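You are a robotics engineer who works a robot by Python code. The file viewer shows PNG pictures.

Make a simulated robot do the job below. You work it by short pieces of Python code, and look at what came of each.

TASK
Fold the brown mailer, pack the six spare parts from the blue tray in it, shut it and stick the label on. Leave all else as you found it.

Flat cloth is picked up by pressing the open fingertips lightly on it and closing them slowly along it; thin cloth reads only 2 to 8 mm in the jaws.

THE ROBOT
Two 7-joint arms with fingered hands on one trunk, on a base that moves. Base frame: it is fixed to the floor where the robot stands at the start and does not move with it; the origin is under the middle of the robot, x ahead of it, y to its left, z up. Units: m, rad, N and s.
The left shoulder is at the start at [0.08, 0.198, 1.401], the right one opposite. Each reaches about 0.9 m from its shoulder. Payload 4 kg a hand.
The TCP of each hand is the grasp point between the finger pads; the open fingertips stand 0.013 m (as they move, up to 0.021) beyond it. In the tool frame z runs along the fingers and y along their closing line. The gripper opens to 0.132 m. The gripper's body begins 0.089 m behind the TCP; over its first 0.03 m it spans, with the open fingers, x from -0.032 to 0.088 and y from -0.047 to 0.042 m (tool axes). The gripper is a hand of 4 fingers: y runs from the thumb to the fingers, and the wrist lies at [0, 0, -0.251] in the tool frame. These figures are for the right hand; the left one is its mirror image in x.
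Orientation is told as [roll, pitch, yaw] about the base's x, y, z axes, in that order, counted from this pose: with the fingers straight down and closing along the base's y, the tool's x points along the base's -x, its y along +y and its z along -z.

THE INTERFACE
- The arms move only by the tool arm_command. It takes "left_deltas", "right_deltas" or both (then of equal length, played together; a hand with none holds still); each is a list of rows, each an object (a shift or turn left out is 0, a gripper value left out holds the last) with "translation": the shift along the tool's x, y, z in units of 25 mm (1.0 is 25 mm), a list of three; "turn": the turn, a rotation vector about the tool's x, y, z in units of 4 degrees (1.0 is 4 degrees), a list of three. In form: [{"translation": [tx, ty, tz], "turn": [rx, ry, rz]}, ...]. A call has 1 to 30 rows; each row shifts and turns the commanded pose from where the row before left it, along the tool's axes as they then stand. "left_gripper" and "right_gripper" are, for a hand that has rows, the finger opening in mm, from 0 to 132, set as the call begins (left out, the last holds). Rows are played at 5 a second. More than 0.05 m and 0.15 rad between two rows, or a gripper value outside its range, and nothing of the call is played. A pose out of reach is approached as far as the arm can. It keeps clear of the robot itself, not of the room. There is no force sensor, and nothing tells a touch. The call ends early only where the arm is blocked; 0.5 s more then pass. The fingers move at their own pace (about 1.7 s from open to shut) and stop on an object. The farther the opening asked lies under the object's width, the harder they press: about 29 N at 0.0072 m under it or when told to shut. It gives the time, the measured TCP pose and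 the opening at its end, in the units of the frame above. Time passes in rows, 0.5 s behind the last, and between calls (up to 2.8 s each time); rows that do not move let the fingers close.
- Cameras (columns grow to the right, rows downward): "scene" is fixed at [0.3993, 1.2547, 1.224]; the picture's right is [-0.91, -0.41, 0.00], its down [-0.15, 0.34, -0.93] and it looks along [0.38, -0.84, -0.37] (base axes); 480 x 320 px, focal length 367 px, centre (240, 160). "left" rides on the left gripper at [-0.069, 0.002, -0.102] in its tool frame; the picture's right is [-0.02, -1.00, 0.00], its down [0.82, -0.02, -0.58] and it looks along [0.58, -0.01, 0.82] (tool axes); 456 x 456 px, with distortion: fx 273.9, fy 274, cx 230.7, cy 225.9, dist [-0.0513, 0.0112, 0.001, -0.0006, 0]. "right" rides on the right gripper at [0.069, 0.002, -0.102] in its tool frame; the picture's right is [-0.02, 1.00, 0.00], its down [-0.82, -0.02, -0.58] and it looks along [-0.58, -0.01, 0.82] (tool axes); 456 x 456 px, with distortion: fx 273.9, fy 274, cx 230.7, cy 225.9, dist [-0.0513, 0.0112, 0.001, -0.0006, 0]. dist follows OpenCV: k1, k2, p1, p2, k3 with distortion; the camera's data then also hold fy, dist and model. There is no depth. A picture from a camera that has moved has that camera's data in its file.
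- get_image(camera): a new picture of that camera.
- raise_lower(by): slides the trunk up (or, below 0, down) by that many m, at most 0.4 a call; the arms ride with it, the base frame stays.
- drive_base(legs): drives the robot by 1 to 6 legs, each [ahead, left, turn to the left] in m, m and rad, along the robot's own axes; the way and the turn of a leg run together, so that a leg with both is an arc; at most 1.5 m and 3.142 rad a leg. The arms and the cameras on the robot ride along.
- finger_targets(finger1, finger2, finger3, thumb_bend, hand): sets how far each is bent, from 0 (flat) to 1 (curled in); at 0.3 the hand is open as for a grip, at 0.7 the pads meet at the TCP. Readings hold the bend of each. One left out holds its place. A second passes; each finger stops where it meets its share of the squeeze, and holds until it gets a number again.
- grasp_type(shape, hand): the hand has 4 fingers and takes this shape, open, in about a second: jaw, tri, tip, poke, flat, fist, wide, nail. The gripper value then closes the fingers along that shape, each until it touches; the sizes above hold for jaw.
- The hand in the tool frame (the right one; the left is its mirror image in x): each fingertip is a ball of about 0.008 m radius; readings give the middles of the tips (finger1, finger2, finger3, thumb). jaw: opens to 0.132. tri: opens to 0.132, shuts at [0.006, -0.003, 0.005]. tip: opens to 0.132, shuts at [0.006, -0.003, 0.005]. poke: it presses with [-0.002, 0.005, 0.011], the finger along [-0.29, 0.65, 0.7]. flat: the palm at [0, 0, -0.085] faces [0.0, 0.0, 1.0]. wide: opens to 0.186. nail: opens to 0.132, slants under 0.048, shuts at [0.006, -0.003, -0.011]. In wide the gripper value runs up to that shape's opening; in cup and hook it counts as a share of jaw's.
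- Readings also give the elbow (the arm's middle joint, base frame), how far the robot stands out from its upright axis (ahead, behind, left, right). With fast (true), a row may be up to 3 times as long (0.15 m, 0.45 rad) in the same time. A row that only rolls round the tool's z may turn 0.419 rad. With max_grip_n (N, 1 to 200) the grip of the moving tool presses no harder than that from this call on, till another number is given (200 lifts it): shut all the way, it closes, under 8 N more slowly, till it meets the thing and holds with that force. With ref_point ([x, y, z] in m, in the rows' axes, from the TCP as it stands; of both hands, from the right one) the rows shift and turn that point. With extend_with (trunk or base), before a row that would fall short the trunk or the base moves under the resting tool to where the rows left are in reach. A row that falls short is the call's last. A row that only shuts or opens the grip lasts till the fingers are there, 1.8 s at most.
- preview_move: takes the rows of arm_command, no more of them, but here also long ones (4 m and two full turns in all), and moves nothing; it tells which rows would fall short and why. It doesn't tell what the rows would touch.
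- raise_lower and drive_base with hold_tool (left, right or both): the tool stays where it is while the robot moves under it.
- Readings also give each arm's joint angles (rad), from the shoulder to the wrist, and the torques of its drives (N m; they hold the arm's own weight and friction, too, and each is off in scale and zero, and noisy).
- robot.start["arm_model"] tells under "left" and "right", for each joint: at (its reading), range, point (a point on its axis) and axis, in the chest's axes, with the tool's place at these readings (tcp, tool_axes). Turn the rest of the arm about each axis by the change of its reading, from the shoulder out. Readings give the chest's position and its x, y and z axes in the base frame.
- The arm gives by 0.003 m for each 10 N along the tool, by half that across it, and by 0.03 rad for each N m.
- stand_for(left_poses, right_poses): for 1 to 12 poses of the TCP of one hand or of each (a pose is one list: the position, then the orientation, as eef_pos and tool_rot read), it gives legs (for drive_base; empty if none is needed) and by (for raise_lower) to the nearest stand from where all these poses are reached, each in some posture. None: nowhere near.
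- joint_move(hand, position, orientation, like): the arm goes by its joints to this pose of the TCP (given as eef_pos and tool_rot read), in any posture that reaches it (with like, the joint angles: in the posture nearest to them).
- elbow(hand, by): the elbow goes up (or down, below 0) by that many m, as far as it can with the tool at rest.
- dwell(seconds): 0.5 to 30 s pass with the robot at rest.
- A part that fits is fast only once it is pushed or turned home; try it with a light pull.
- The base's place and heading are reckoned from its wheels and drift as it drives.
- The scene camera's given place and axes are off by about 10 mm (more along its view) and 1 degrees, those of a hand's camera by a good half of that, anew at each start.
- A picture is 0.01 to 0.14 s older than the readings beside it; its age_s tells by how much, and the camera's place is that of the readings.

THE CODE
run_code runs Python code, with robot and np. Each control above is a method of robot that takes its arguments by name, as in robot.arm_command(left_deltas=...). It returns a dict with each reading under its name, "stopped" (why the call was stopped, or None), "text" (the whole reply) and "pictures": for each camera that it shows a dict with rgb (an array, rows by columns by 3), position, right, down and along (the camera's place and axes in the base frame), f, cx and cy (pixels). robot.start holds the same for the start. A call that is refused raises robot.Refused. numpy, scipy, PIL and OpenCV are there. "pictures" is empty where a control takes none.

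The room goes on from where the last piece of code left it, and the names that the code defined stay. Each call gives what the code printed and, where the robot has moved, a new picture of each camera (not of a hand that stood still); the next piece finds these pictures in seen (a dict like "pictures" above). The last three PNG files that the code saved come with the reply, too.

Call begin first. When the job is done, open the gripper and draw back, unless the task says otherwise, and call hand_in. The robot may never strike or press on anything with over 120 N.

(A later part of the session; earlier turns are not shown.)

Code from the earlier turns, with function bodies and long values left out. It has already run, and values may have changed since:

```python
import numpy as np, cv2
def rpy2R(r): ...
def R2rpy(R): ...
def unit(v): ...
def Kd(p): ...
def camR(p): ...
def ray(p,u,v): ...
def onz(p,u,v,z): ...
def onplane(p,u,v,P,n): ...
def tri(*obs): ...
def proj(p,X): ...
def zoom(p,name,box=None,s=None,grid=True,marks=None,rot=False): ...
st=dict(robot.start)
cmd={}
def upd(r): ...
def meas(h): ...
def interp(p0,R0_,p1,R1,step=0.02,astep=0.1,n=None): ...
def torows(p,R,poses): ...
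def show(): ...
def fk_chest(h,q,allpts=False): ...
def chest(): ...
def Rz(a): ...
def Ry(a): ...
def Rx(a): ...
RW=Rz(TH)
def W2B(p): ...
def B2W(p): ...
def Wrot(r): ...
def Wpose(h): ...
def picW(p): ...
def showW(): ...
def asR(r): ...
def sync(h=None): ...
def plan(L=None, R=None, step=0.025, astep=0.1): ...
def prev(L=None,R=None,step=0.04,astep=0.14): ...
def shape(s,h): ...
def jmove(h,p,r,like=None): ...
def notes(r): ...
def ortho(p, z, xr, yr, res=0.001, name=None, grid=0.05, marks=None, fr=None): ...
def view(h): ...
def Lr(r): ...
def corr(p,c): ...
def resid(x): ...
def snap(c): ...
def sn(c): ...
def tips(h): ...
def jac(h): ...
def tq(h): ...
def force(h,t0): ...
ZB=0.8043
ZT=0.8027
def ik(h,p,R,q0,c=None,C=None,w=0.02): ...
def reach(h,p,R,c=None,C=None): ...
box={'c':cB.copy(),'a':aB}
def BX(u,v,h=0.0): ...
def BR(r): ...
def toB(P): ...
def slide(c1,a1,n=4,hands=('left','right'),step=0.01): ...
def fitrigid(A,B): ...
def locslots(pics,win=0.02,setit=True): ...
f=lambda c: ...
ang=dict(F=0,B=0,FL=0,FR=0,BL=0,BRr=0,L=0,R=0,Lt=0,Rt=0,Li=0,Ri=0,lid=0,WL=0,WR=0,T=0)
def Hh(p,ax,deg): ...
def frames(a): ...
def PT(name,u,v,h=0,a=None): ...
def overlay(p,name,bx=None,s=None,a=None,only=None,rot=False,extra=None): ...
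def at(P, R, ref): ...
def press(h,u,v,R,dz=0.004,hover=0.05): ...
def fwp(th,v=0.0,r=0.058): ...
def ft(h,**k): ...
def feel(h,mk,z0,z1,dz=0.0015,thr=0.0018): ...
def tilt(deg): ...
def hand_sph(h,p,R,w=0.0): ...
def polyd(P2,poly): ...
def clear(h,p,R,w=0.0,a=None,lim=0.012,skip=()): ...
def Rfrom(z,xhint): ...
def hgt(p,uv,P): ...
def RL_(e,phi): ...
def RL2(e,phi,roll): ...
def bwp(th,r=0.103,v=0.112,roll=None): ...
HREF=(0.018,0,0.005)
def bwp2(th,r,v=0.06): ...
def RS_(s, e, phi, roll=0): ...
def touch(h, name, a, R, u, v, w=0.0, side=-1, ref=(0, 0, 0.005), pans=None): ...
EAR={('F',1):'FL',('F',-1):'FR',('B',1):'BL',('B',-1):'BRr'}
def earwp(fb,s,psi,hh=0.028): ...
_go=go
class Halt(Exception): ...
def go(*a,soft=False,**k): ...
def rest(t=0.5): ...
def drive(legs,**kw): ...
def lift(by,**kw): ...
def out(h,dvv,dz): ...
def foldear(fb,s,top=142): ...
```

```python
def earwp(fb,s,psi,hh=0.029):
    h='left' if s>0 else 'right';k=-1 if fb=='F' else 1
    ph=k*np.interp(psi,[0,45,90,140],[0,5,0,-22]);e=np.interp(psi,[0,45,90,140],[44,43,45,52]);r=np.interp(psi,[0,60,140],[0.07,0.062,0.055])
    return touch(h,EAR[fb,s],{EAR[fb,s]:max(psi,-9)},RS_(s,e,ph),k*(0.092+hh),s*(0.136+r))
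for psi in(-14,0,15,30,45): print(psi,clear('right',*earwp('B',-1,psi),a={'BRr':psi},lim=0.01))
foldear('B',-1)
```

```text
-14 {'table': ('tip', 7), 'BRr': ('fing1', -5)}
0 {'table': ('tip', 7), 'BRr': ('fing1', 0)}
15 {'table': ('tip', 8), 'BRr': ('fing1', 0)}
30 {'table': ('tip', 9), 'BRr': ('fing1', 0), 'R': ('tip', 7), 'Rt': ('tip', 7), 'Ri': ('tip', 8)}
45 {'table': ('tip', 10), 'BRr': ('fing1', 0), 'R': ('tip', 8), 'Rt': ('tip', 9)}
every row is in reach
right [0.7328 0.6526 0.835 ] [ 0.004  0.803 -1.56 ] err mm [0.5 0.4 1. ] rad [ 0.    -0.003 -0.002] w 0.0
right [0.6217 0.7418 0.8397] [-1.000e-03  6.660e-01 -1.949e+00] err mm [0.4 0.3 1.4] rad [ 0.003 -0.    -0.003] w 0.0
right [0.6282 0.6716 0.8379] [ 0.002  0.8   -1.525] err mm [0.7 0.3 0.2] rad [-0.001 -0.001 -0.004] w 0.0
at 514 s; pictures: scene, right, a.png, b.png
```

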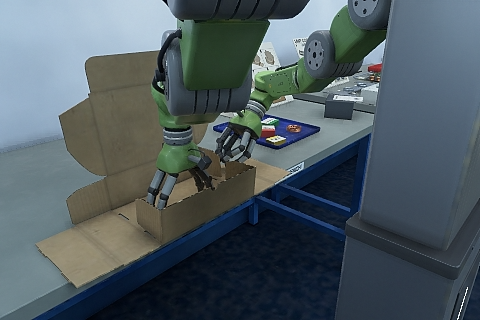

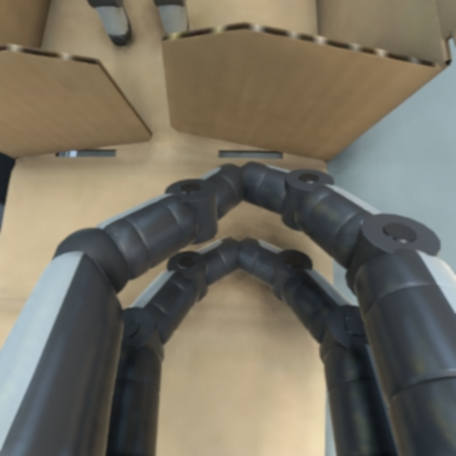

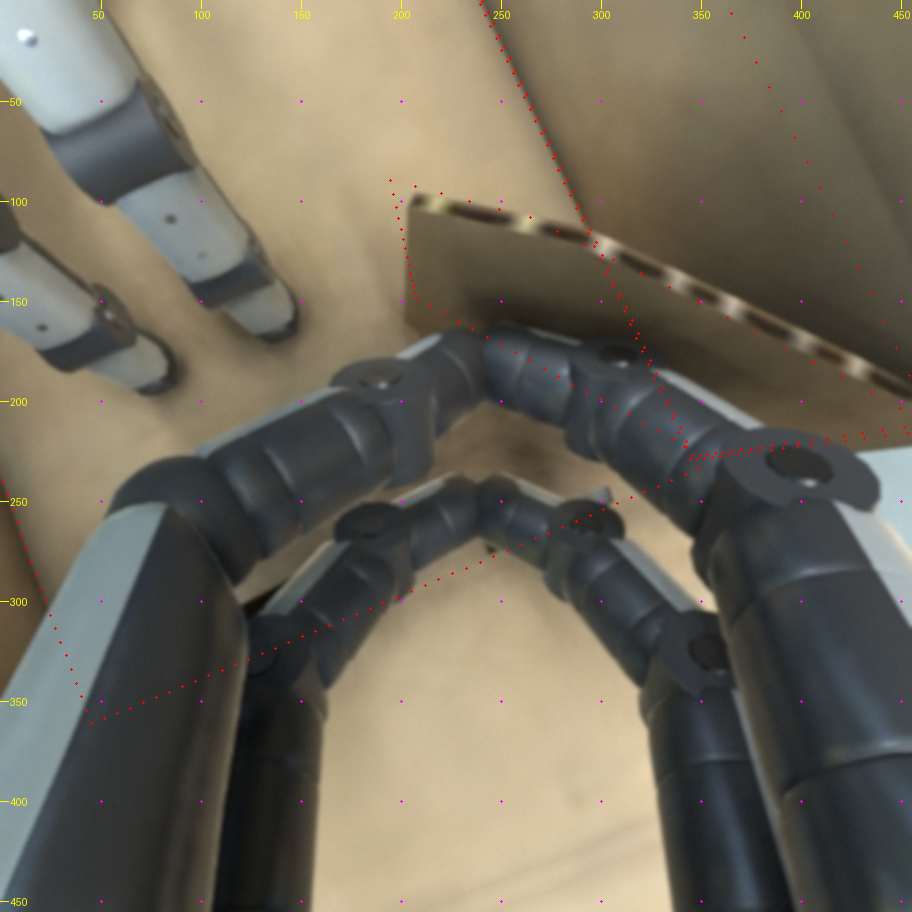

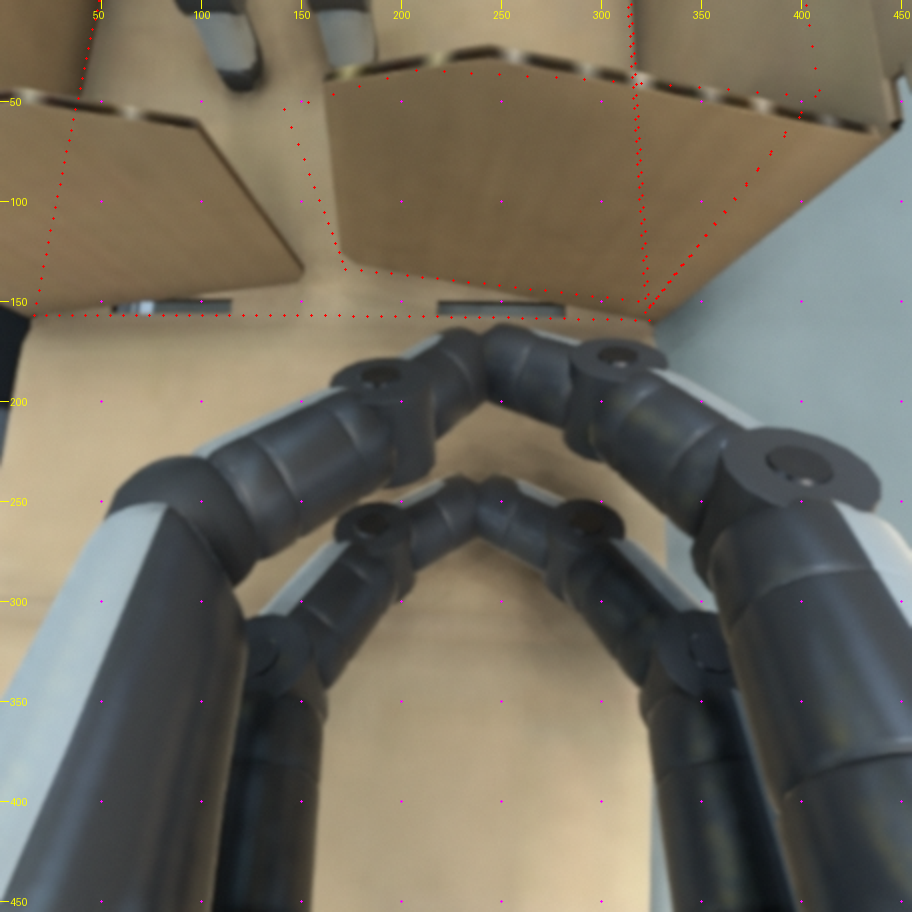

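```python
ang['BRr']=96;ang['B']=85
go(R=[out('right',0.08,0.10)],L=out('left',0,0.125),step=0.015)
go(L=[(BX(-0.01,0.16,0.14),BR([0,0,-2.4])),(BX(0.0,0.32,0.12),RS_(1,55,0))],R=[(BX(-0.02,-0.16,0.14),BR([0,0,-0.8])),(BX(-0.01,0.0,0.135),BR([0,0,0]))],lg=0,rg=132,step=0.015,astep=0.08)
locslots([snap('right')])
press('right',-0.018,-0.025,BR([0,0,0]),dz=0.007,hover=0.13)
go(L=(BX(0.15,0.30,0.11),RS_(1,44,0)),step=0.015)
foldear('B',1,top=141)
```

```text
left [0.565  0.877  0.9332] [-4.000e-03 -2.000e-03 -3.136e+00] err mm [ 0.9 -0.3 -1.1] rad [ 0.004  0.002 -0.004] w 0.132
right [0.6294 0.592  0.9397] [ 0.003  0.797 -1.524] err mm [1.1 0.7 2. ] rad [-0.004 -0.002 -0.004] w 0.0
STOPPED: stopped in row 10 (right hand): the arm was blocked (arm near the robot's body); the commanded pose is now the measured one
!! stopped in row 10 (right hand): the arm was blocked (arm near the robot's body); the commanded pose is now the measured one
left [0.5691 0.9576 0.9391] [ 0.003 -0.006 -2.69 ] err mm [0. 0. 0.] rad [0. 0. 0.] w 0.0853
right [0.5918 0.6531 0.9454] [ 0.076  0.324 -1.062] err mm [0. 0. 0.] rad [0. 0. 0.] w 0.1317
left [0.5691 0.9576 0.9391] [ 0.003 -0.006 -2.69 ] w 0.0853 q [-0.298, -0.942, 1.618, 0.998, 0.703, -2.061, -0.134]
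right [0.5918 0.6531 0.9454] [ 0.076  0.324 -1.062] w 0.1317 q [0.236, -0.668, 1.381, 1.03, 1.23, -2.419, 0.278]
base [0.199 0.847] 0.013 chest z 1.4027 t 519.8
Traceback (most recent call last):
  File "code65", line 4, in <module>
    go(L=[(BX(-0.01,0.16,0.14),BR([0,0,-2.4])),(BX(0.0,0.32,0.12),RS_(1,55,0))],R=[(BX(-0.02,-0.16,0.14),BR([0,0,-0.8])),(BX(-0.01,0.0,0.135),BR([0,0,0]))],lg=0,rg=132,step=0.015,astep=0.08)
    ~~^^^^^^^^^^^^^^^^^^^^^^^^^^^^^^^^^^^^^^^^^^^^^^^^^^^^^^^^^^^^^^^^^^^^^^^^^^^^^^^^^^^^^^^^^^^^^^^^^^^^^^^^^^^^^^^^^^^^^^^^^^^^^^^^^^^^^^^^^^^^^^^^^^^^^^^^^^^^^^^^^^^^^^^^^^^^^^^^^^^^^^^^
  File "code59", line 6, in go
    if not ok and not soft: showW();raise Halt('move fell short')
                                    ^^^^^^^^^^^^^^^^^^^^^^^^^^^^^
Halt: move fell short
at 520 s; pictures: scene, right, left
```

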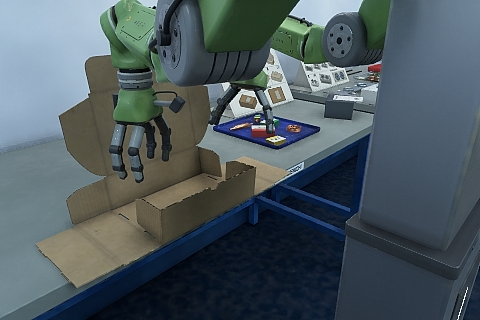

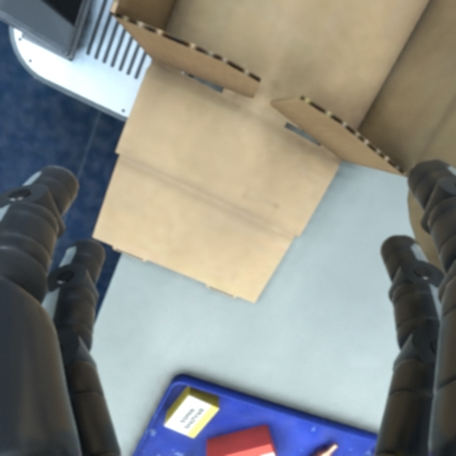

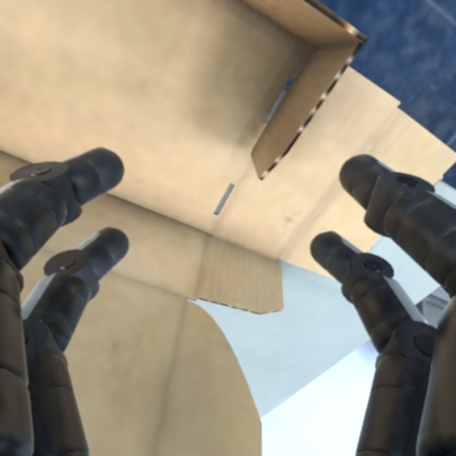

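```python
rest();sync()
go(L=[(BX(0.0,0.18,0.125),BR([0,0,-2.4])),(BX(0.04,0.32,0.11),RS_(1,55,0))],lg=0,step=0.01,astep=0.06)
go(R=[(BX(0.0,-0.12,0.125),BR([0,0.05,-0.7])),(BX(-0.0,0.0,0.13),BR([0,0,0]))],step=0.01,astep=0.06)
locslots([snap('right')])
press('right',-0.018,-0.025,BR([0,0,0]),dz=0.007,hover=0.12)
go(L=(BX(0.15,0.30,0.11),RS_(1,44,0)),step=0.015)
foldear('B',1,top=141)
```

```text
STOPPED: stopped in row 12 (left hand): the arm was blocked (arm near the robot's body); the commanded pose is now the measured one
!! stopped in row 12 (left hand): the arm was blocked (arm near the robot's body); the commanded pose is now the measured one
left [0.5847 1.0526 0.9269] [ 0.033 -0.085 -2.278] err mm [0. 0. 0.] rad [0. 0. 0.] w 0.0
left [0.5847 1.0526 0.9269] [ 0.033 -0.085 -2.278] w 0.0 q [0.079, -0.864, 1.585, 0.935, 0.794, -2.087, -0.073]
right [0.5891 0.6535 0.9447] [ 0.076  0.324 -1.062] w 0.1317 q [0.236, -0.682, 1.41, 1.012, 1.229, -2.417, 0.276]
base [0.2   0.847] 0.013 chest z 1.3982 t 525.7
Traceback (most recent call last):
  File "code66", line 3, in <module>
    go(L=[(BX(0.0,0.18,0.125),BR([0,0,-2.4])),(BX(0.04,0.32,0.11),RS_(1,55,0))],lg=0,step=0.01,astep=0.06)
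    ~~^^^^^^^^^^^^^^^^^^^^^^^^^^^^^^^^^^^^^^^^^^^^^^^^^^^^^^^^^^^^^^^^^^^^^^^^^^^^^^^^^^^^^^^^^^^^^^^^^^^^
  File "code59", line 6, in go
    if not ok and not soft: showW();raise Halt('move fell short')
                                    ^^^^^^^^^^^^^^^^^^^^^^^^^^^^^
Halt: move fell short
at 526 s; pictures: scene, left
```

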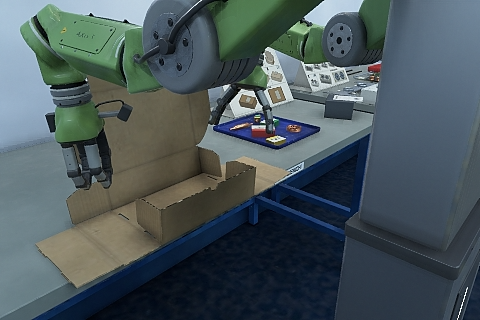

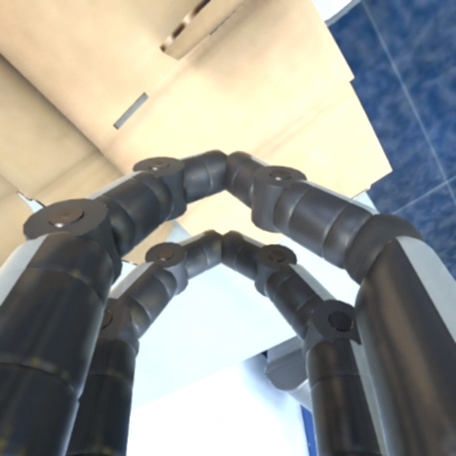

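```python
for by in(-0.03,):
    r=robot.elbow(hand='left',by=by);upd(r);print(r['text'][-400:]);showW();print(st['left_elbow'])
    r=robot.elbow(hand='right',by=by);upd(r);showW();print(st['right_elbow'])
```

```text
.41, 1.011, 1.229, -2.417, 0.276]
right_joint torques: [0.89, 6.77, 11.38, 5.04, 0.24, 0.03, 0.01]
right_elbow: [0.4999, 0.5117, 1.1654]
trunk travel left (down, up): [-0.808, 0.032]
robot x, y, heading: [0.4559, 0.7417, -0.307]
stands out: [0.476, 0.275, 0.284, 0.341]
chest position: [0.4564, 0.7426, 1.3981]
chest axes: [[0.9521, -0.3058, -0.001], [0.3058, 0.9521, 0.0001], [0.0009, -0.0004, 1.0]]
left [0.585  1.0526 0.9267] [ 0.033 -0.085 -2.278] w 0.0 q [0.079, -0.864, 1.583, 0.934, 0.794, -2.087, -0.073]
right [0.5894 0.6536 0.9446] [ 0.076  0.324 -1.062] w 0.1317 q [0.236, -0.681, 1.41, 1.011, 1.229, -2.417, 0.276]
base [0.199 0.847] 0.013 chest z 1.3981 t 526.4
[0.6004, 0.9017, 1.1879]
left [0.5851 1.0526 0.9267] [ 0.033 -0.085 -2.278] w 0.0 q [0.079, -0.864, 1.583, 0.934, 0.794, -2.087, -0.073]
right [0.5895 0.6536 0.9445] [ 0.076  0.324 -1.062] w 0.1317 q [0.236, -0.681, 1.41, 1.011, 1.229, -2.417, 0.276]
base [0.199 0.847] 0.013 chest z 1.3981 t 527.1
[0.4999, 0.5117, 1.1654]
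at 527 s; pictures: scene
```

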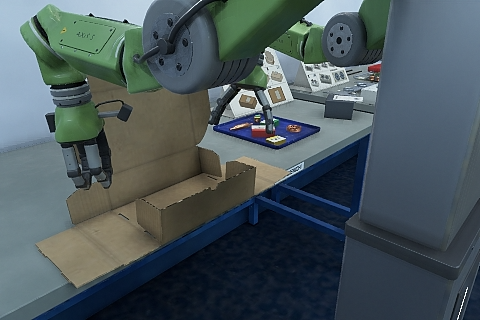

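```python
sync()
pl=[(BX(0.03,0.23,0.115),None),(BX(0.09,0.30,0.11),BR([0,0,-1.9])),(BX(0.15,0.31,0.11),RS_(1,44,0))]
for w in pl: print(clear('left',w[0],w[1] if w[1] is not None else cmd['left'][1],lim=0.03))
go(L=pl,step=0.01,astep=0.06);showW()
go(R=[(BX(0.02,-0.15,0.125),BR([0,0.1,-0.9])),(BX(0.01,-0.06,0.125),BR([0,0,-0.3])),(BX(-0.0,0.0,0.13),BR([0,0,0]))],step=0.01,astep=0.06)
locslots([snap('right')])
press('right',-0.018,-0.025,BR([0,0,0]),dz=0.007,hover=0.12)
foldear('B',1,top=141)
```

```text
{}
{}
{}
STOPPED: stopped in row 4 (left hand): the arm was blocked (arm near the robot's body); the commanded pose is now the measured one
!! stopped in row 4 (left hand): the arm was blocked (arm near the robot's body); the commanded pose is now the measured one
left [0.6001 1.0692 0.9226] [ 0.033 -0.085 -2.278] err mm [0. 0. 0.] rad [0. 0. 0.] w 0.0
left [0.6001 1.0692 0.9226] [ 0.033 -0.085 -2.278] w 0.0 q [0.126, -0.768, 1.541, 0.873, 0.787, -2.079, -0.127]
right [0.5889 0.6535 0.9448] [ 0.076  0.324 -1.062] w 0.1317 q [0.236, -0.686, 1.415, 0.998, 1.211, -2.395, 0.255]
base [0.2   0.847] 0.013 chest z 1.4024 t 528.7
Traceback (most recent call last):
  File "code68", line 5, in <module>
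    go(L=pl,step=0.01,astep=0.06);showW()
    ~~^^^^^^^^^^^^^^^^^^^^^^^^^^^
  File "code59", line 6, in go
    if not ok and not soft: showW();raise Halt('move fell short')
                                    ^^^^^^^^^^^^^^^^^^^^^^^^^^^^^
Halt: move fell short
at 529 s; pictures: scene, left
```

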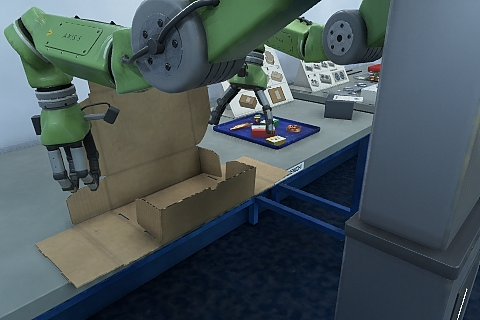

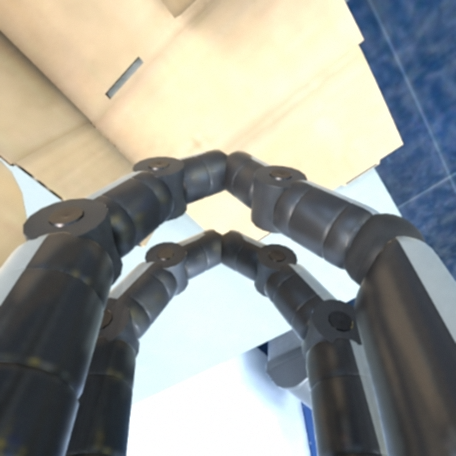

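```python
def mv(L=None,R=None,tries=3,**k):
    # free-air move to single targets; goes on after a 'near the body' stop
    for i in range(tries):
        if go(L=L,R=R,soft=True,**k): return True
        if not(st['stopped'] and 'near the robot' in st['stopped']): break
        rest();sync()
    showW();raise Halt('transit fell short')
mv(L=(BX(0.07,0.26,0.11),None),step=0.01)
mv(L=(BX(0.11,0.30,0.11),BR([0,0,-1.9])),step=0.01,astep=0.06)
mv(L=(BX(0.15,0.31,0.11),RS_(1,44,0)),step=0.01,astep=0.06);showW()
mv(R=(BX(0.02,-0.15,0.125),BR([0,0.1,-0.9])),step=0.01,astep=0.06)
mv(R=(BX(0.01,-0.06,0.125),BR([0,0,-0.3])),step=0.01,astep=0.06)
mv(R=(BX(-0.0,0.0,0.13),BR([0,0,0])),step=0.01,astep=0.06)
locslots([snap('right')])
press('right',-0.018,-0.025,BR([0,0,0]),dz=0.007,hover=0.12)
foldear('B',1,top=141)
```

```text
left [0.6508 1.1117 0.9118] [ 0.033 -0.085 -2.278] err mm [ 1.1 -1.4 -2.5] rad [0. 0. 0.] w 0.0
left [0.6891 1.1526 0.9133] [-0.002 -0.008 -1.891] err mm [-0.3 -0.9 -1. ] rad [-0.007  0.004 -0.001] w 0.0
left [0.7286 1.1626 0.9126] [-0.004 -0.807 -1.557] err mm [-0.7 -1.3 -1.7] rad [-0.004  0.003  0.001] w 0.0
left [0.7286 1.1626 0.9126] [-0.004 -0.807 -1.557] w 0.0 q [0.576, 0.62, 0.548, 0.031, 1.361, -2.077, 0.04]
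right [0.5921 0.6553 0.945 ] [ 0.076  0.324 -1.062] w 0.1317 q [0.236, -0.698, 1.436, 0.981, 1.199, -2.379, 0.241]
base [0.199 0.847] 0.013 chest z 1.403 t 537.3
right [0.6053 0.7031 0.9312] [ 0.006  0.094 -0.891] err mm [1.4 0.5 1.9] rad [-0.001 -0.008 -0.001] w 0.1317
right [0.5941 0.792  0.9292] [-0.004 -0.002 -0.29 ] err mm [ 1.2 -0.5 -0.1] rad [-0.004 -0.001  0.   ] w 0.1317
right [0.5852 0.8512 0.9335] [-0.005 -0.     0.003] err mm [ 2.9 -1.2 -0.8] rad [-0.005 -0.    -0.007] w 0.1317
slots found 1
right [0.5672 0.8265 0.8147] [-0.001 -0.003  0.004] err mm [ 2.6 -0.7  5.4] rad [-0.001 -0.003 -0.006] w 0.1317
force [-1.7  0.5 -6.7]
every row is in reach
left [0.732  1.0515 0.8307] [-0.002 -0.807 -1.559] err mm [-1.  -3.6 -0.1] rad [-0.004  0.001  0.001] w 0.0
STOPPED: stopped in row 30 (left hand): the arm was blocked; the commanded pose is now the measured one
!! stopped in row 30 (left hand): the arm was blocked; the commanded pose is now the measured one
left [0.6165 0.9735 0.8433] [-0.004 -0.697 -1.259] err mm [0. 0. 0.] rad [0. 0. 0.] w 0.0
left [0.6165 0.9735 0.8433] [-0.004 -0.697 -1.259] w 0.0 q [0.26, -0.696, 1.323, 0.653, 1.189, -1.578, 0.307]
right [0.5676 0.8276 0.8157] [-0.001 -0.003  0.004] w 0.1318 q [-0.541, -0.463, 0.93, 1.054, 0.578, -1.838, -0.445]
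base [0.199 0.847] 0.013 chest z 1.402 t 557.5
Traceback (most recent call last):
  File "code69", line 17, in <module>
    foldear('B',1,top=141)
    ~~~~~~~^^^^^^^^^^^^^^^
  File "code62", line 14, in foldear
    go(**{k:app},step=0.015,astep=0.08);go(**{k:arc},step=0.008)
                                        ~~^^^^^^^^^^^^^^^^^^^^^^
  File "code59", line 6, in go
    if not ok and not soft: showW();raise Halt('move fell short')
                                    ^^^^^^^^^^^^^^^^^^^^^^^^^^^^^
Halt: move fell short
at 558 s; pictures: scene, right, left
```

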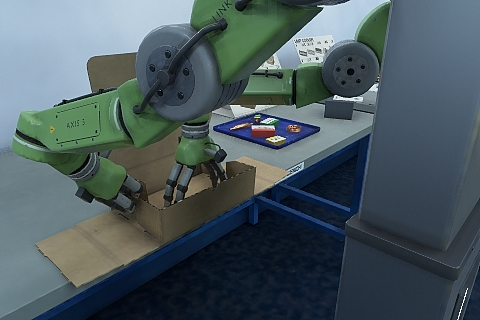

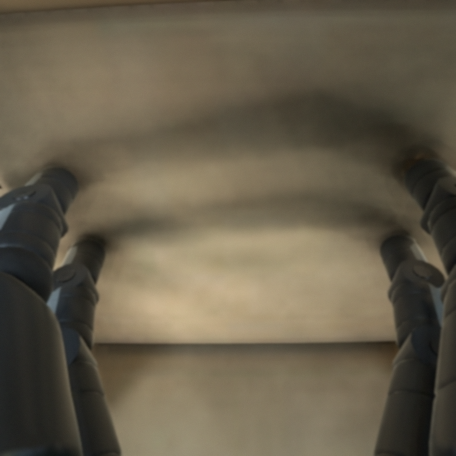

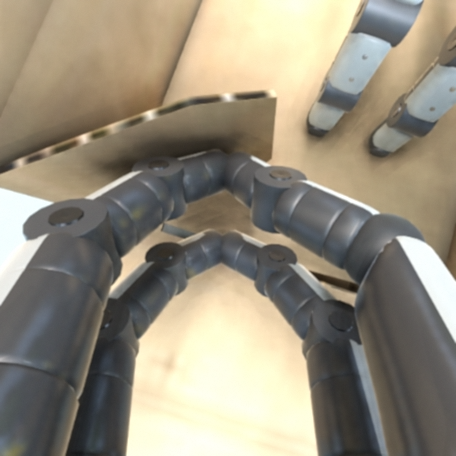

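```python
def zone(h,p,R):
    c=B2W(chest()[0]);C=RW.T@chest()[1];s=1 if h=='left' else -1
    w=C.T@(np.array(p)-0.251*R[:,2]-c)-np.array([0.079,s*0.198,0]);return np.hypot(w[0],w[1]),np.arctan2(s*w[1],w[0])
def zone_ok(L=None,R=None):
    out_=plan(L,R,0.02,0.1);ok=True
    for h in out_:
        r0,_=zone(h,*cmd[h])
        for p,Rm in out_[h]:
            rho,q1=zone(h,p,Rm);need=np.interp(q1,[-0.45,0.0],[0.27,0.36])
            if rho<need and rho<r0-0.002: print('zone',h,toB(p).round(3),round(rho,3),round(q1,2));ok=False;break
    return ok
def go(L=None,R=None,soft=False,force_=False,**k):
    if not force_ and not zone_ok(L,R): raise Halt('too near the trunk')
    ok=_go(L=L,R=R,**k)
    if not ok and not soft: showW();raise Halt('move fell short')
    return ok
rest();sync()
def earwp(fb,s,psi,hh=0.029):
    h='left' if s>0 else 'right';k=-1 if fb=='F' else 1
    ph=k*np.interp(psi,[0,45,90,140],[0,5,5,0]);e=np.interp(psi,[0,45,90,140],[44,43,45,50]);r=np.interp(psi,[0,60,140],[0.07,0.062,0.06])
    return touch(h,EAR[fb,s],{EAR[fb,s]:psi},RS_(s,e,ph),k*(0.092+hh),s*(0.136+r))
print(zone('left',*cmd['left']))
for t in(120,130,142,90,70): w=earwp('B',1,t);print(t,zone('left',*w),clear('left',*w,a=dict(BL=t)))
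go(R=(cmd['right'][0]-[0,0,0.005],None),step=0.003)
go(L=[earwp('B',1,t) for t in(120,130,142)],step=0.006,astep=0.05)
overlay(snap('left'),'a.png',s=2,a={'BL':142},only=('BL','base','B'))
go(L=[earwp('B',1,t) for t in(130,115,100,85,70)],step=0.01)
overlay(snap('left'),'b.png',s=2,a={'BL':95},only=('BL','base','B','FL'))
```

```text
(np.float64(0.30320303093293294), np.float64(0.25426196552326763))
120 (np.float64(0.3554657638870403), np.float64(0.28629539801047177)) {'BL': ('fing1', 0), 'FL': ('fing1', 0)}
130 (np.float64(0.35048917348615977), np.float64(0.2533175016833945)) {'BL': ('fing1', 0), 'FL': ('fing1', 2)}
142 (np.float64(0.3479484145738499), np.float64(0.2116416149502618)) {'BL': ('fing1', 0), 'FL': ('fing1', 6)}
90 (np.float64(0.38100586150478877), np.float64(0.3775994446093219)) {'BL': ('tip', 0)}
70 (np.float64(0.4002910270970003), np.float64(0.42123522897490934)) {'BL': ('tip', 0), 'L': ('tip', 12)}
right [0.5677 0.8269 0.8138] [-0.002 -0.009  0.005] err mm [ 0.2 -0.6  3.3] rad [ 0.001 -0.006  0.001] w 0.1308
left [0.6172 0.9619 0.8386] [ 0.002 -0.708 -1.561] err mm [ 0.6 -0.4 -2.8] rad [-0.01  -0.002  0.001] w 0.0
left [0.6248 1.0351 0.8386] [ 0.003 -0.809 -1.655] err mm [-0.5  0.4 -1.7] rad [-0.008 -0.001 -0.005] w 0.0
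at 565 s; pictures: scene, left, a.png, b.png
```

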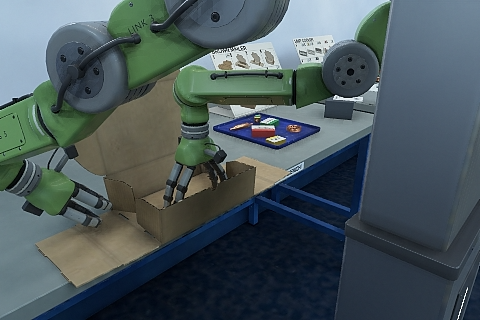

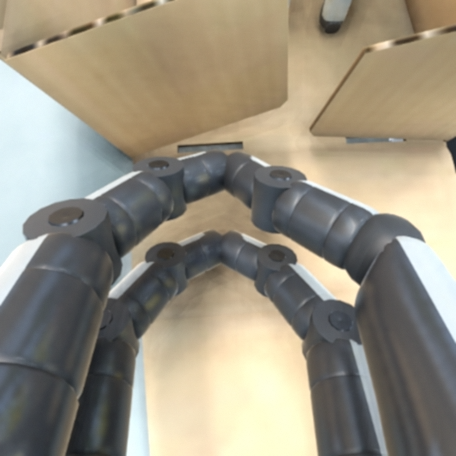

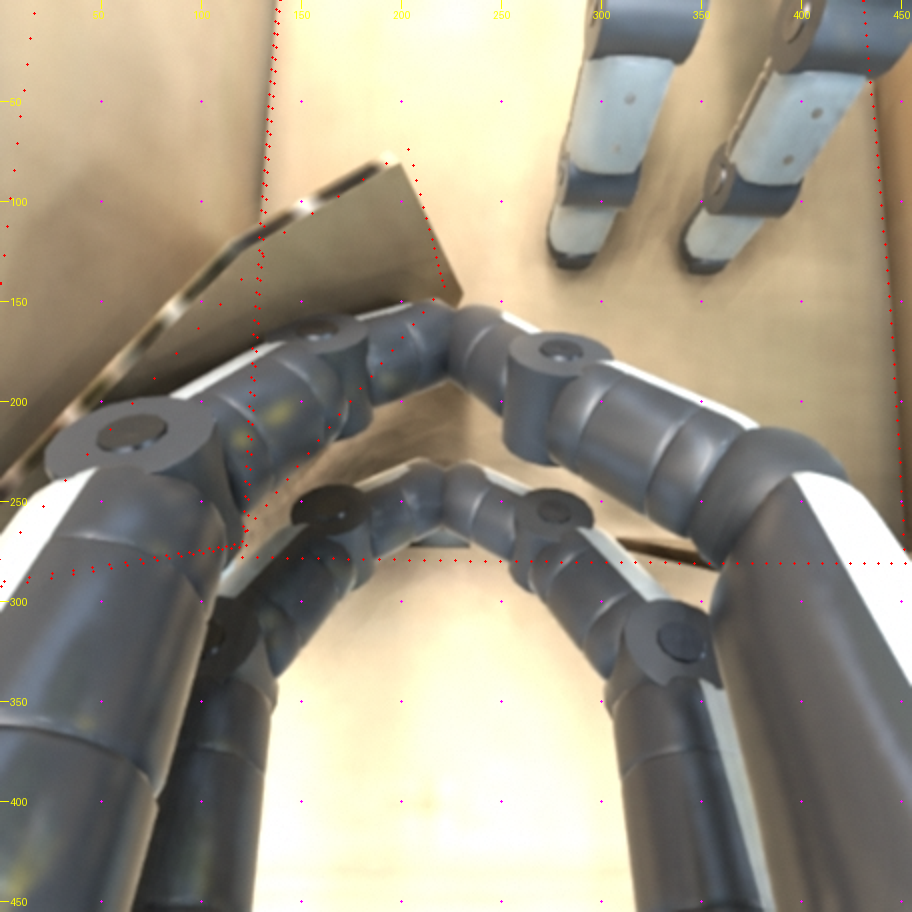

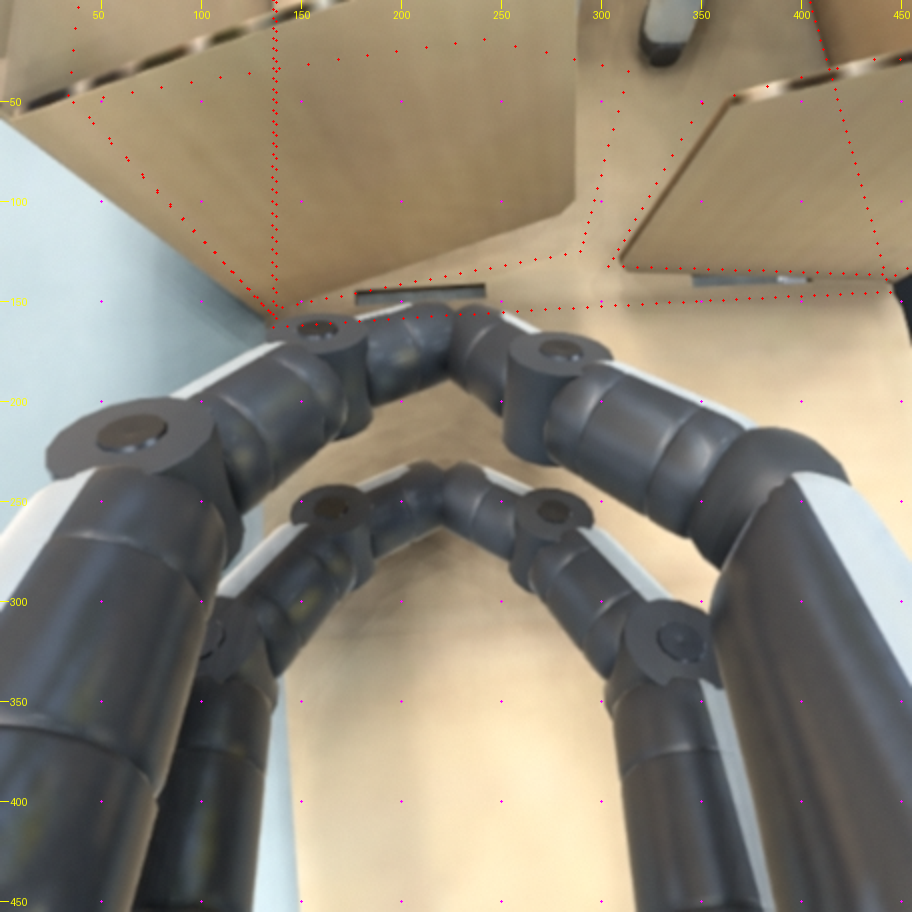

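```python
go(L=out('left',0.08,0.10),R=out('right',0,0.12),step=0.015)
drive([[-0.09,0.0,0]])
mv(R=(BX(-0.015,0.0,0.17),BR([0,0.1,0])),L=(BX(0.0,0.33,0.12),RS_(1,45,0,180)),step=0.015,astep=0.08) if False else None
mv(R=(BX(-0.02,0.0,0.16),BR([0,0.1,0])),L=(BX(0.0,0.36,0.12),RS_(1,60,0)),step=0.015,astep=0.08)
shape('wide','right');rest()
p=snap('right');locslots([p,snap('left')])
ortho(p,ZB+0.074,(-0.13,0.14),(-0.18,0.18),res=0.0003,name='a.png',grid=0.02,fr=(box['c'],box['a']))
overlay(snap('scene'),'b.png',(0,30,320,300),s=4,a=dict(B=82,BL=103))
```

```text
left [0.6243 1.1155 0.938 ] [ 0.003 -0.806 -1.653] err mm [-0.2  0.8 -2.3] rad [-0.005 -0.002 -0.003] w 0.0
right [0.567  0.8283 0.9301] [-0.002 -0.003  0.002] err mm [-0.5  0.9 -0.4] rad [ 0.001  0.    -0.002] w 0.1316
left [0.5772 1.2118 0.924 ] [ 0.005 -0.528 -1.561] err mm [-1.6 -0.6 -0.3] rad [-0.004 -0.004  0.002] w 0.0
right [0.5618 0.8536 0.967 ] [-0.001  0.096  0.007] err mm [-0.5  1.4  2.7] rad [-0.001 -0.004 -0.003] w 0.1316
slots found 0
at 574 s; pictures: scene, right, left, a.png, b.png
```

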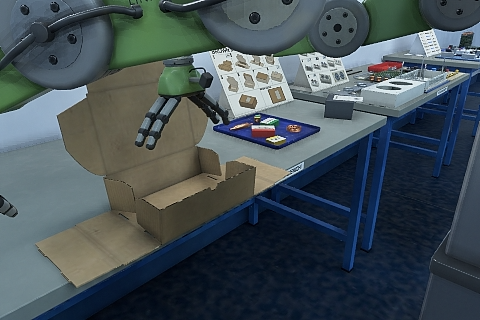

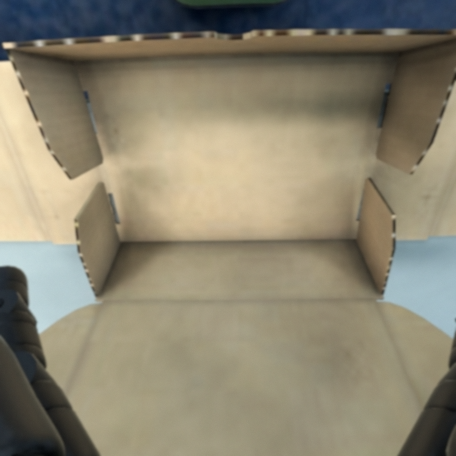

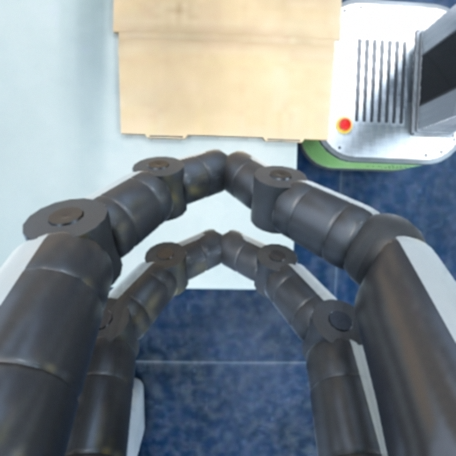

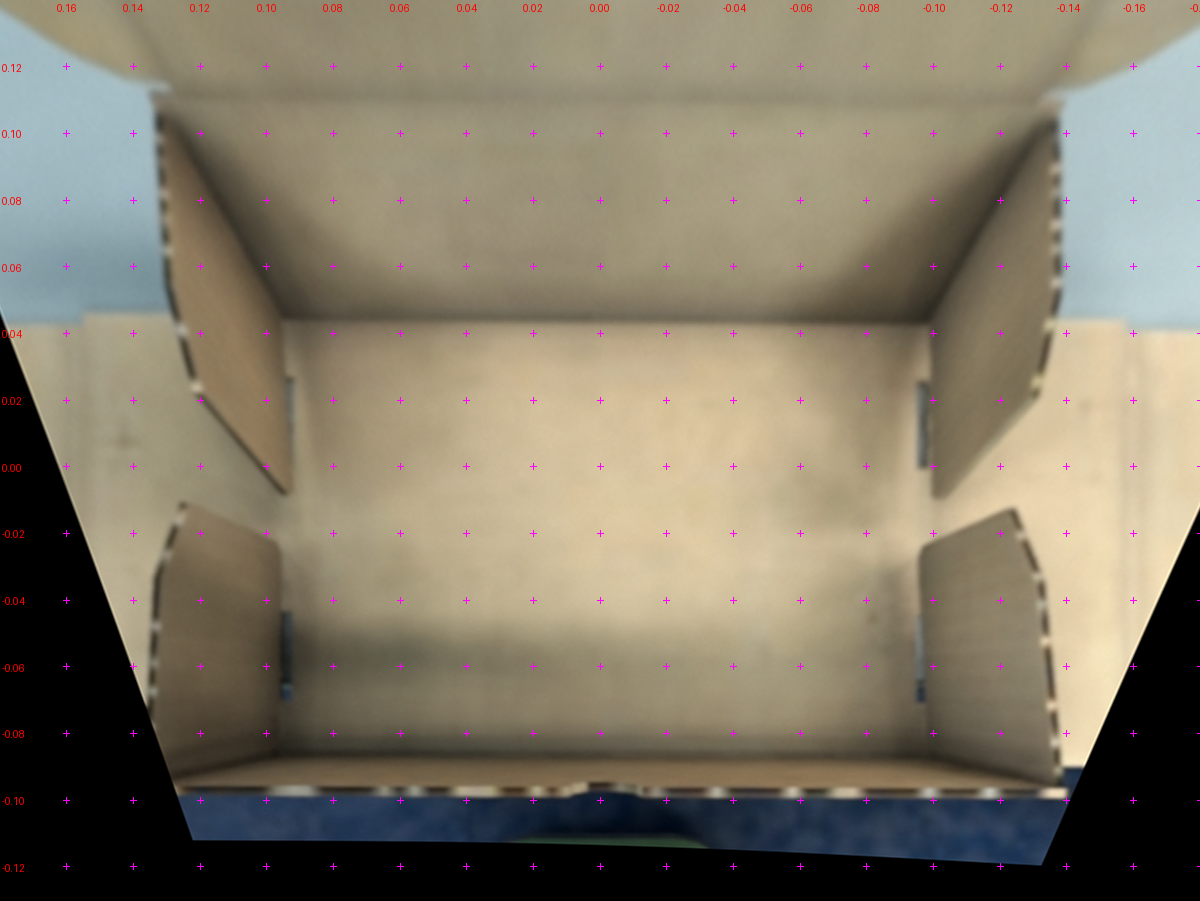

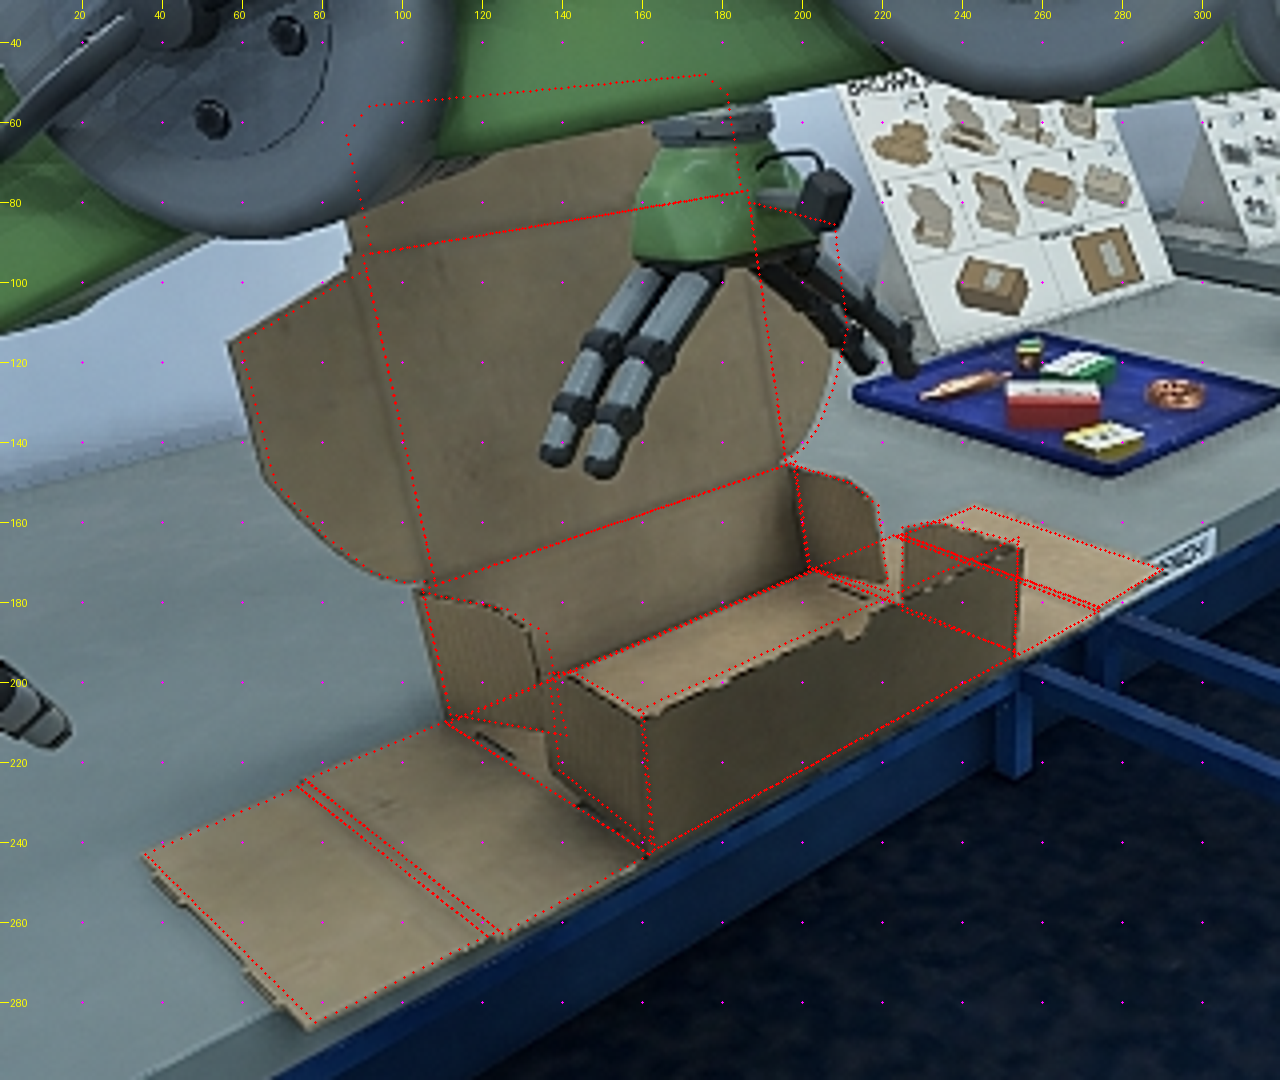

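```python
ang.update(F=86,B=81,FL=92,FR=93,BL=97,BRr=93)
box['c']=box['c']+np.array([0.0,-0.001])
def RFr(s,pit=-0.9): return rpy2R([0,pit,0])@(Rz(np.pi) if s>0 else np.eye(3))
def sidewp(s,th):
    h='left' if s>0 else 'right';n='L' if s>0 else 'R'
    R=BR(Rx(s*np.radians(np.interp(th,[0,90],[0,45])))@RFr(s))
    u=np.interp(th,[0,30,60],[-0.076,-0.072,-0.06]);r=np.interp(th,[0,90],[0.052,0.058])
    return touch(h,n,{n:th},R,u,s*(0.139+r),ref=(s*0.018,0,0.005))
c0=np.array([-0.10,0.85,1.37])
for th in(-10,0,10,20,30,45,60,75,91):
    w=sidewp(1,th);o=reach('left',*w,c0,np.eye(3));wr=w[0]-0.251*w[1][:,2]-c0-[0.079,0.198,0]
    print(th,toB(w[0]).round(3),clear('left',*w,a={'L':th},lim=0.008),round(o[1],4),round(np.hypot(*wr[:2]),3),o[0].round(2))
RHo=BR(rpy2R([0,-0.4,0])@Rz(np.pi));w=at(BX(-0.01,-0.02,0.008),RHo,(-0.018,0,0.005));print(clear('right',*w,0.132,lim=0.02),reach('right',*w,c0,np.eye(3))[:2])
RHo=BR(rpy2R([0,-0.15,0]));w=at(BX(-0.03,-0.02,0.008),RHo,(0.018,0,0.005));print(clear('right',*w,0.132,lim=0.02),reach('right',*w,c0,np.eye(3))[:2])
```

```text
-10 [-0.091  0.185 -0.05 ] {'L': ('fing1', 0), 'Lt': ('fing1', 2), 'Li': ('fing1', 6)} 0.0001 0.314 [-0.04 -0.16  0.33  1.06 -0.02 -0.39 -1.33]
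0 [-0.091  0.191 -0.037] {'L': ('fing1', 0), 'Lt': ('fing1', 2), 'Li': ('fing1', 4)} 0.0 0.314 [-0.02 -0.19  0.36  1.1   0.04 -0.44 -1.37]
10 [-0.09   0.197 -0.031] {'L': ('fing1', 0), 'Lt': ('fing1', 5), 'Li': ('fing1', 6)} 0.0001 0.316 [-0.05 -0.22  0.42  1.09 -0.14 -0.46 -1.25]
20 [-0.088  0.202 -0.023] {'L': ('fing1', 0)} 0.0001 0.318 [-0.07 -0.22  0.42  1.11 -0.28 -0.51 -1.15]
30 [-0.087  0.207 -0.015] {'L': ('fing1', 0)} 0.0001 0.32 [-0.1  -0.22  0.42  1.12 -0.41 -0.56 -1.06]
45 [-0.081  0.213 -0.003] {'table': ('tip', -1), 'L': ('fing2', 0)} 0.0001 0.327 [-0.14 -0.2   0.42  1.12 -0.56 -0.64 -0.98]
60 [-0.075  0.215  0.013] {'L': ('fing2', 0)} 0.0001 0.336 [-0.18 -0.19  0.43  1.12 -0.68 -0.74 -0.92]
75 [-0.075  0.21   0.032] {'L': ('fing2', 0)} 0.0 0.341 [-0.25 -0.19  0.47  1.11 -0.78 -0.85 -0.86]
91 [-0.075  0.198  0.05 ] {'F': ('fing2', 0), 'FL': ('fing2', 0), 'L': ('fing2', 0)} 0.0001 0.349 [-0.32 -0.19  0.5   1.07 -0.86 -0.98 -0.81]
{'table': ('tip', 2), 'base': ('tip', 0)} (array([-0.3370419 ,  0.61646889,  0.45182953,  0.18735507,  0.11322543,
       -1.03144662,  2.2541607 ]), np.float64(5.9892668480874545e-05))
{'table': ('tip', 2), 'base': ('tip', 0), 'F': ('cam', 12)} (array([-0.31317228,  1.08871189, -0.21164772,  0.32890521,  2.74837911,
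        1.23676205,  1.55397688]), np.float64(0.006827269605690165))
at 574 s; pictures: none, as the robot has not moved
```

```python
def sidewp(s,th):
    h='left' if s>0 else 'right';n='L' if s>0 else 'R'
    R=BR(Rz(-s*np.radians(np.interp(th,[10,90],[0,35])))@RFr(s,np.interp(th,[30,90],[-0.95,-0.9])))
    u=np.interp(th,[0,30,60],[-0.076,-0.074,-0.06]);r=np.interp(th,[0,90],[0.052,0.060])
    return touch(h,n,{n:th},R,u,s*(0.139+r),ref=(s*0.018,0,0.005))
def zone_ok(L=None,R=None):
    out_=plan(L,R,0.02,0.1);ok=True
    for h in out_:
        r0,_=zone(h,*cmd[h])
        for p,Rm in out_[h]:
            rho,q1=zone(h,p,Rm);dz=st['chest position'][2]-(p[2]-0.251*Rm[2,2]);need=np.interp(q1,[-0.45,0.0],[0.27,0.355])-np.interp(dz,[0.36,0.46],[0,0.09])
            if rho<need and rho<r0-0.002: print('zone',h,toB(p).round(3),round(rho,3),round(q1,2),round(dz,2));ok=False;break
    return ok
for th in(-10,0,10,20,30,45,60,75,91):
    w=sidewp(1,th);print(th,toB(w[0]).round(3),clear('left',*w,a={'L':th},lim=0.008))
shape('jaw','right')
drive([[-0.18,0.04,0]]);lift(-0.03);showW()
RHo=BR([0,-0.2,0])
mv(R=at(BX(-0.035,-0.0,0.13),RHo,HREF),rg=132)
pre=[(BX(-0.16,0.24,0.12),BR(Rz(-0.7)@RFr(1,-0.6))),(BX(-0.17,0.19,0.03),BR(RFr(1,-0.9))),(BX(-0.16,0.187,-0.055),BR(RFr(1,-0.95))),sidewp(1,-10)]
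prev(L=pre+[sidewp(1,t) for t in range(0,91,10)]);prev(R=at(BX(-0.035,0,0.0),RHo,HREF))
```

```text
-10 [-0.091  0.185 -0.05 ] {'L': ('fing1', 0), 'Lt': ('fing1', 3), 'Li': ('fing1', 6)}
0 [-0.091  0.191 -0.037] {'L': ('fing1', 0), 'Lt': ('fing1', 2), 'Li': ('fing1', 4)}
10 [-0.09   0.196 -0.032] {'L': ('fing1', 0)}
20 [-0.089  0.201 -0.023] {'L': ('fing1', 0)}
30 [-0.088  0.204 -0.013] {'L': ('fing1', 0)}
45 [-0.081  0.207  0.002] {'table': ('tip', 7), 'L': ('fing1', 0)}
60 [-0.074  0.203  0.02 ] {'L': ('fing1', 0), 'Lt': ('fing1', 7)}
75 [-0.073  0.187  0.038] {'L': ('fing1', 0), 'Lt': ('fing1', 3), 'Li': ('fing1', 6)}
91 [-0.072  0.168  0.049] {'F': ('fing1', 5), 'FL': ('fing1', 2), 'L': ('fing1', 0), 'Lt': ('fing1', 3), 'Li': ('fing1', 5)}
left [0.3923 1.2501 0.8938] [ 1.000e-03 -5.240e-01 -1.557e+00] w 0.0 q [0.632, 0.098, 1.056, 0.335, 1.236, -2.248, 0.208]
right [0.3765 0.8922 0.9363] [-0.001  0.096  0.009] w 0.1319 q [-0.464, -0.171, 1.248, 0.691, 0.92, -2.353, -0.216]
base [-0.074  0.886] 0.011 chest z 1.3772 t 579.9
right [0.5649 0.8512 0.9431] [-0.    -0.194  0.013] err mm [ 0.9 -0.   0.3] rad [-0.     0.006  0.003] w 0.1319
every row is in reach
every row is in reach
at 582 s; pictures: scene, right, left
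```

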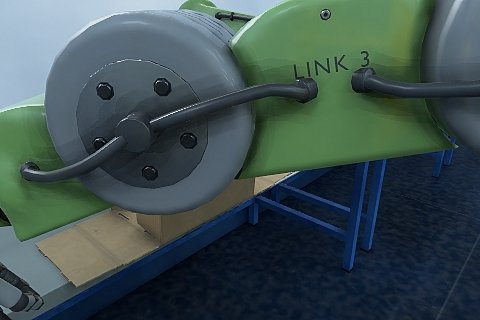

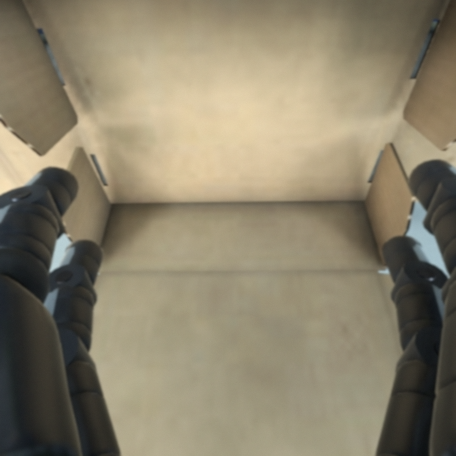

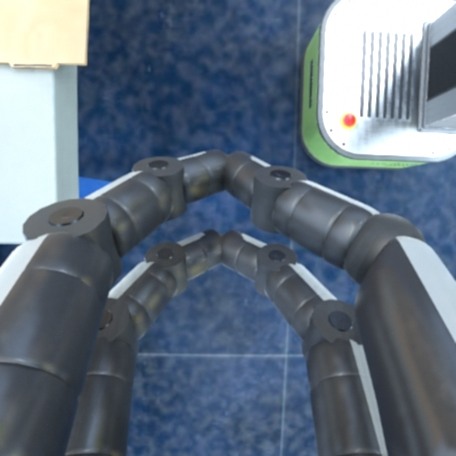

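```python
overlay(snap('right'),'a.png',s=2)
go(R=at(BX(-0.035,0,0.02),RHo,HREF),step=0.012,quiet=True);t0=tq('right')
go(R=at(BX(-0.035,0,0.0),RHo,HREF),step=0.004);print(force('right',t0))
go(L=pre[:3],step=0.015,astep=0.08)
overlay(snap('left'),'b.png',s=2,extra=[[0.523-0.014*(y-0.8),y,ZT] for y in np.arange(0.8,1.3,0.02)]);showW()
```

```text
right [0.5647 0.854  0.8189] [-0.    -0.198  0.012] err mm [0.7 2.8 6.1] rad [-0.     0.002  0.002] w 0.1314
[  4.70231552   0.56093589 -12.74561296]
zone left [-0.166  0.279  0.113] 0.351 0.33 0.23
Traceback (most recent call last):
  File "code74", line 5, in <module>
    go(L=pre[:3],step=0.015,astep=0.08)
    ~~^^^^^^^^^^^^^^^^^^^^^^^^^^^^^^^^^
  File "code70", line 14, in go
    if not force_ and not zone_ok(L,R): raise Halt('too near the trunk')
                                        ^^^^^^^^^^^^^^^^^^^^^^^^^^^^^^^^
Halt: too near the trunk
at 586 s; pictures: scene, right, a.png
```

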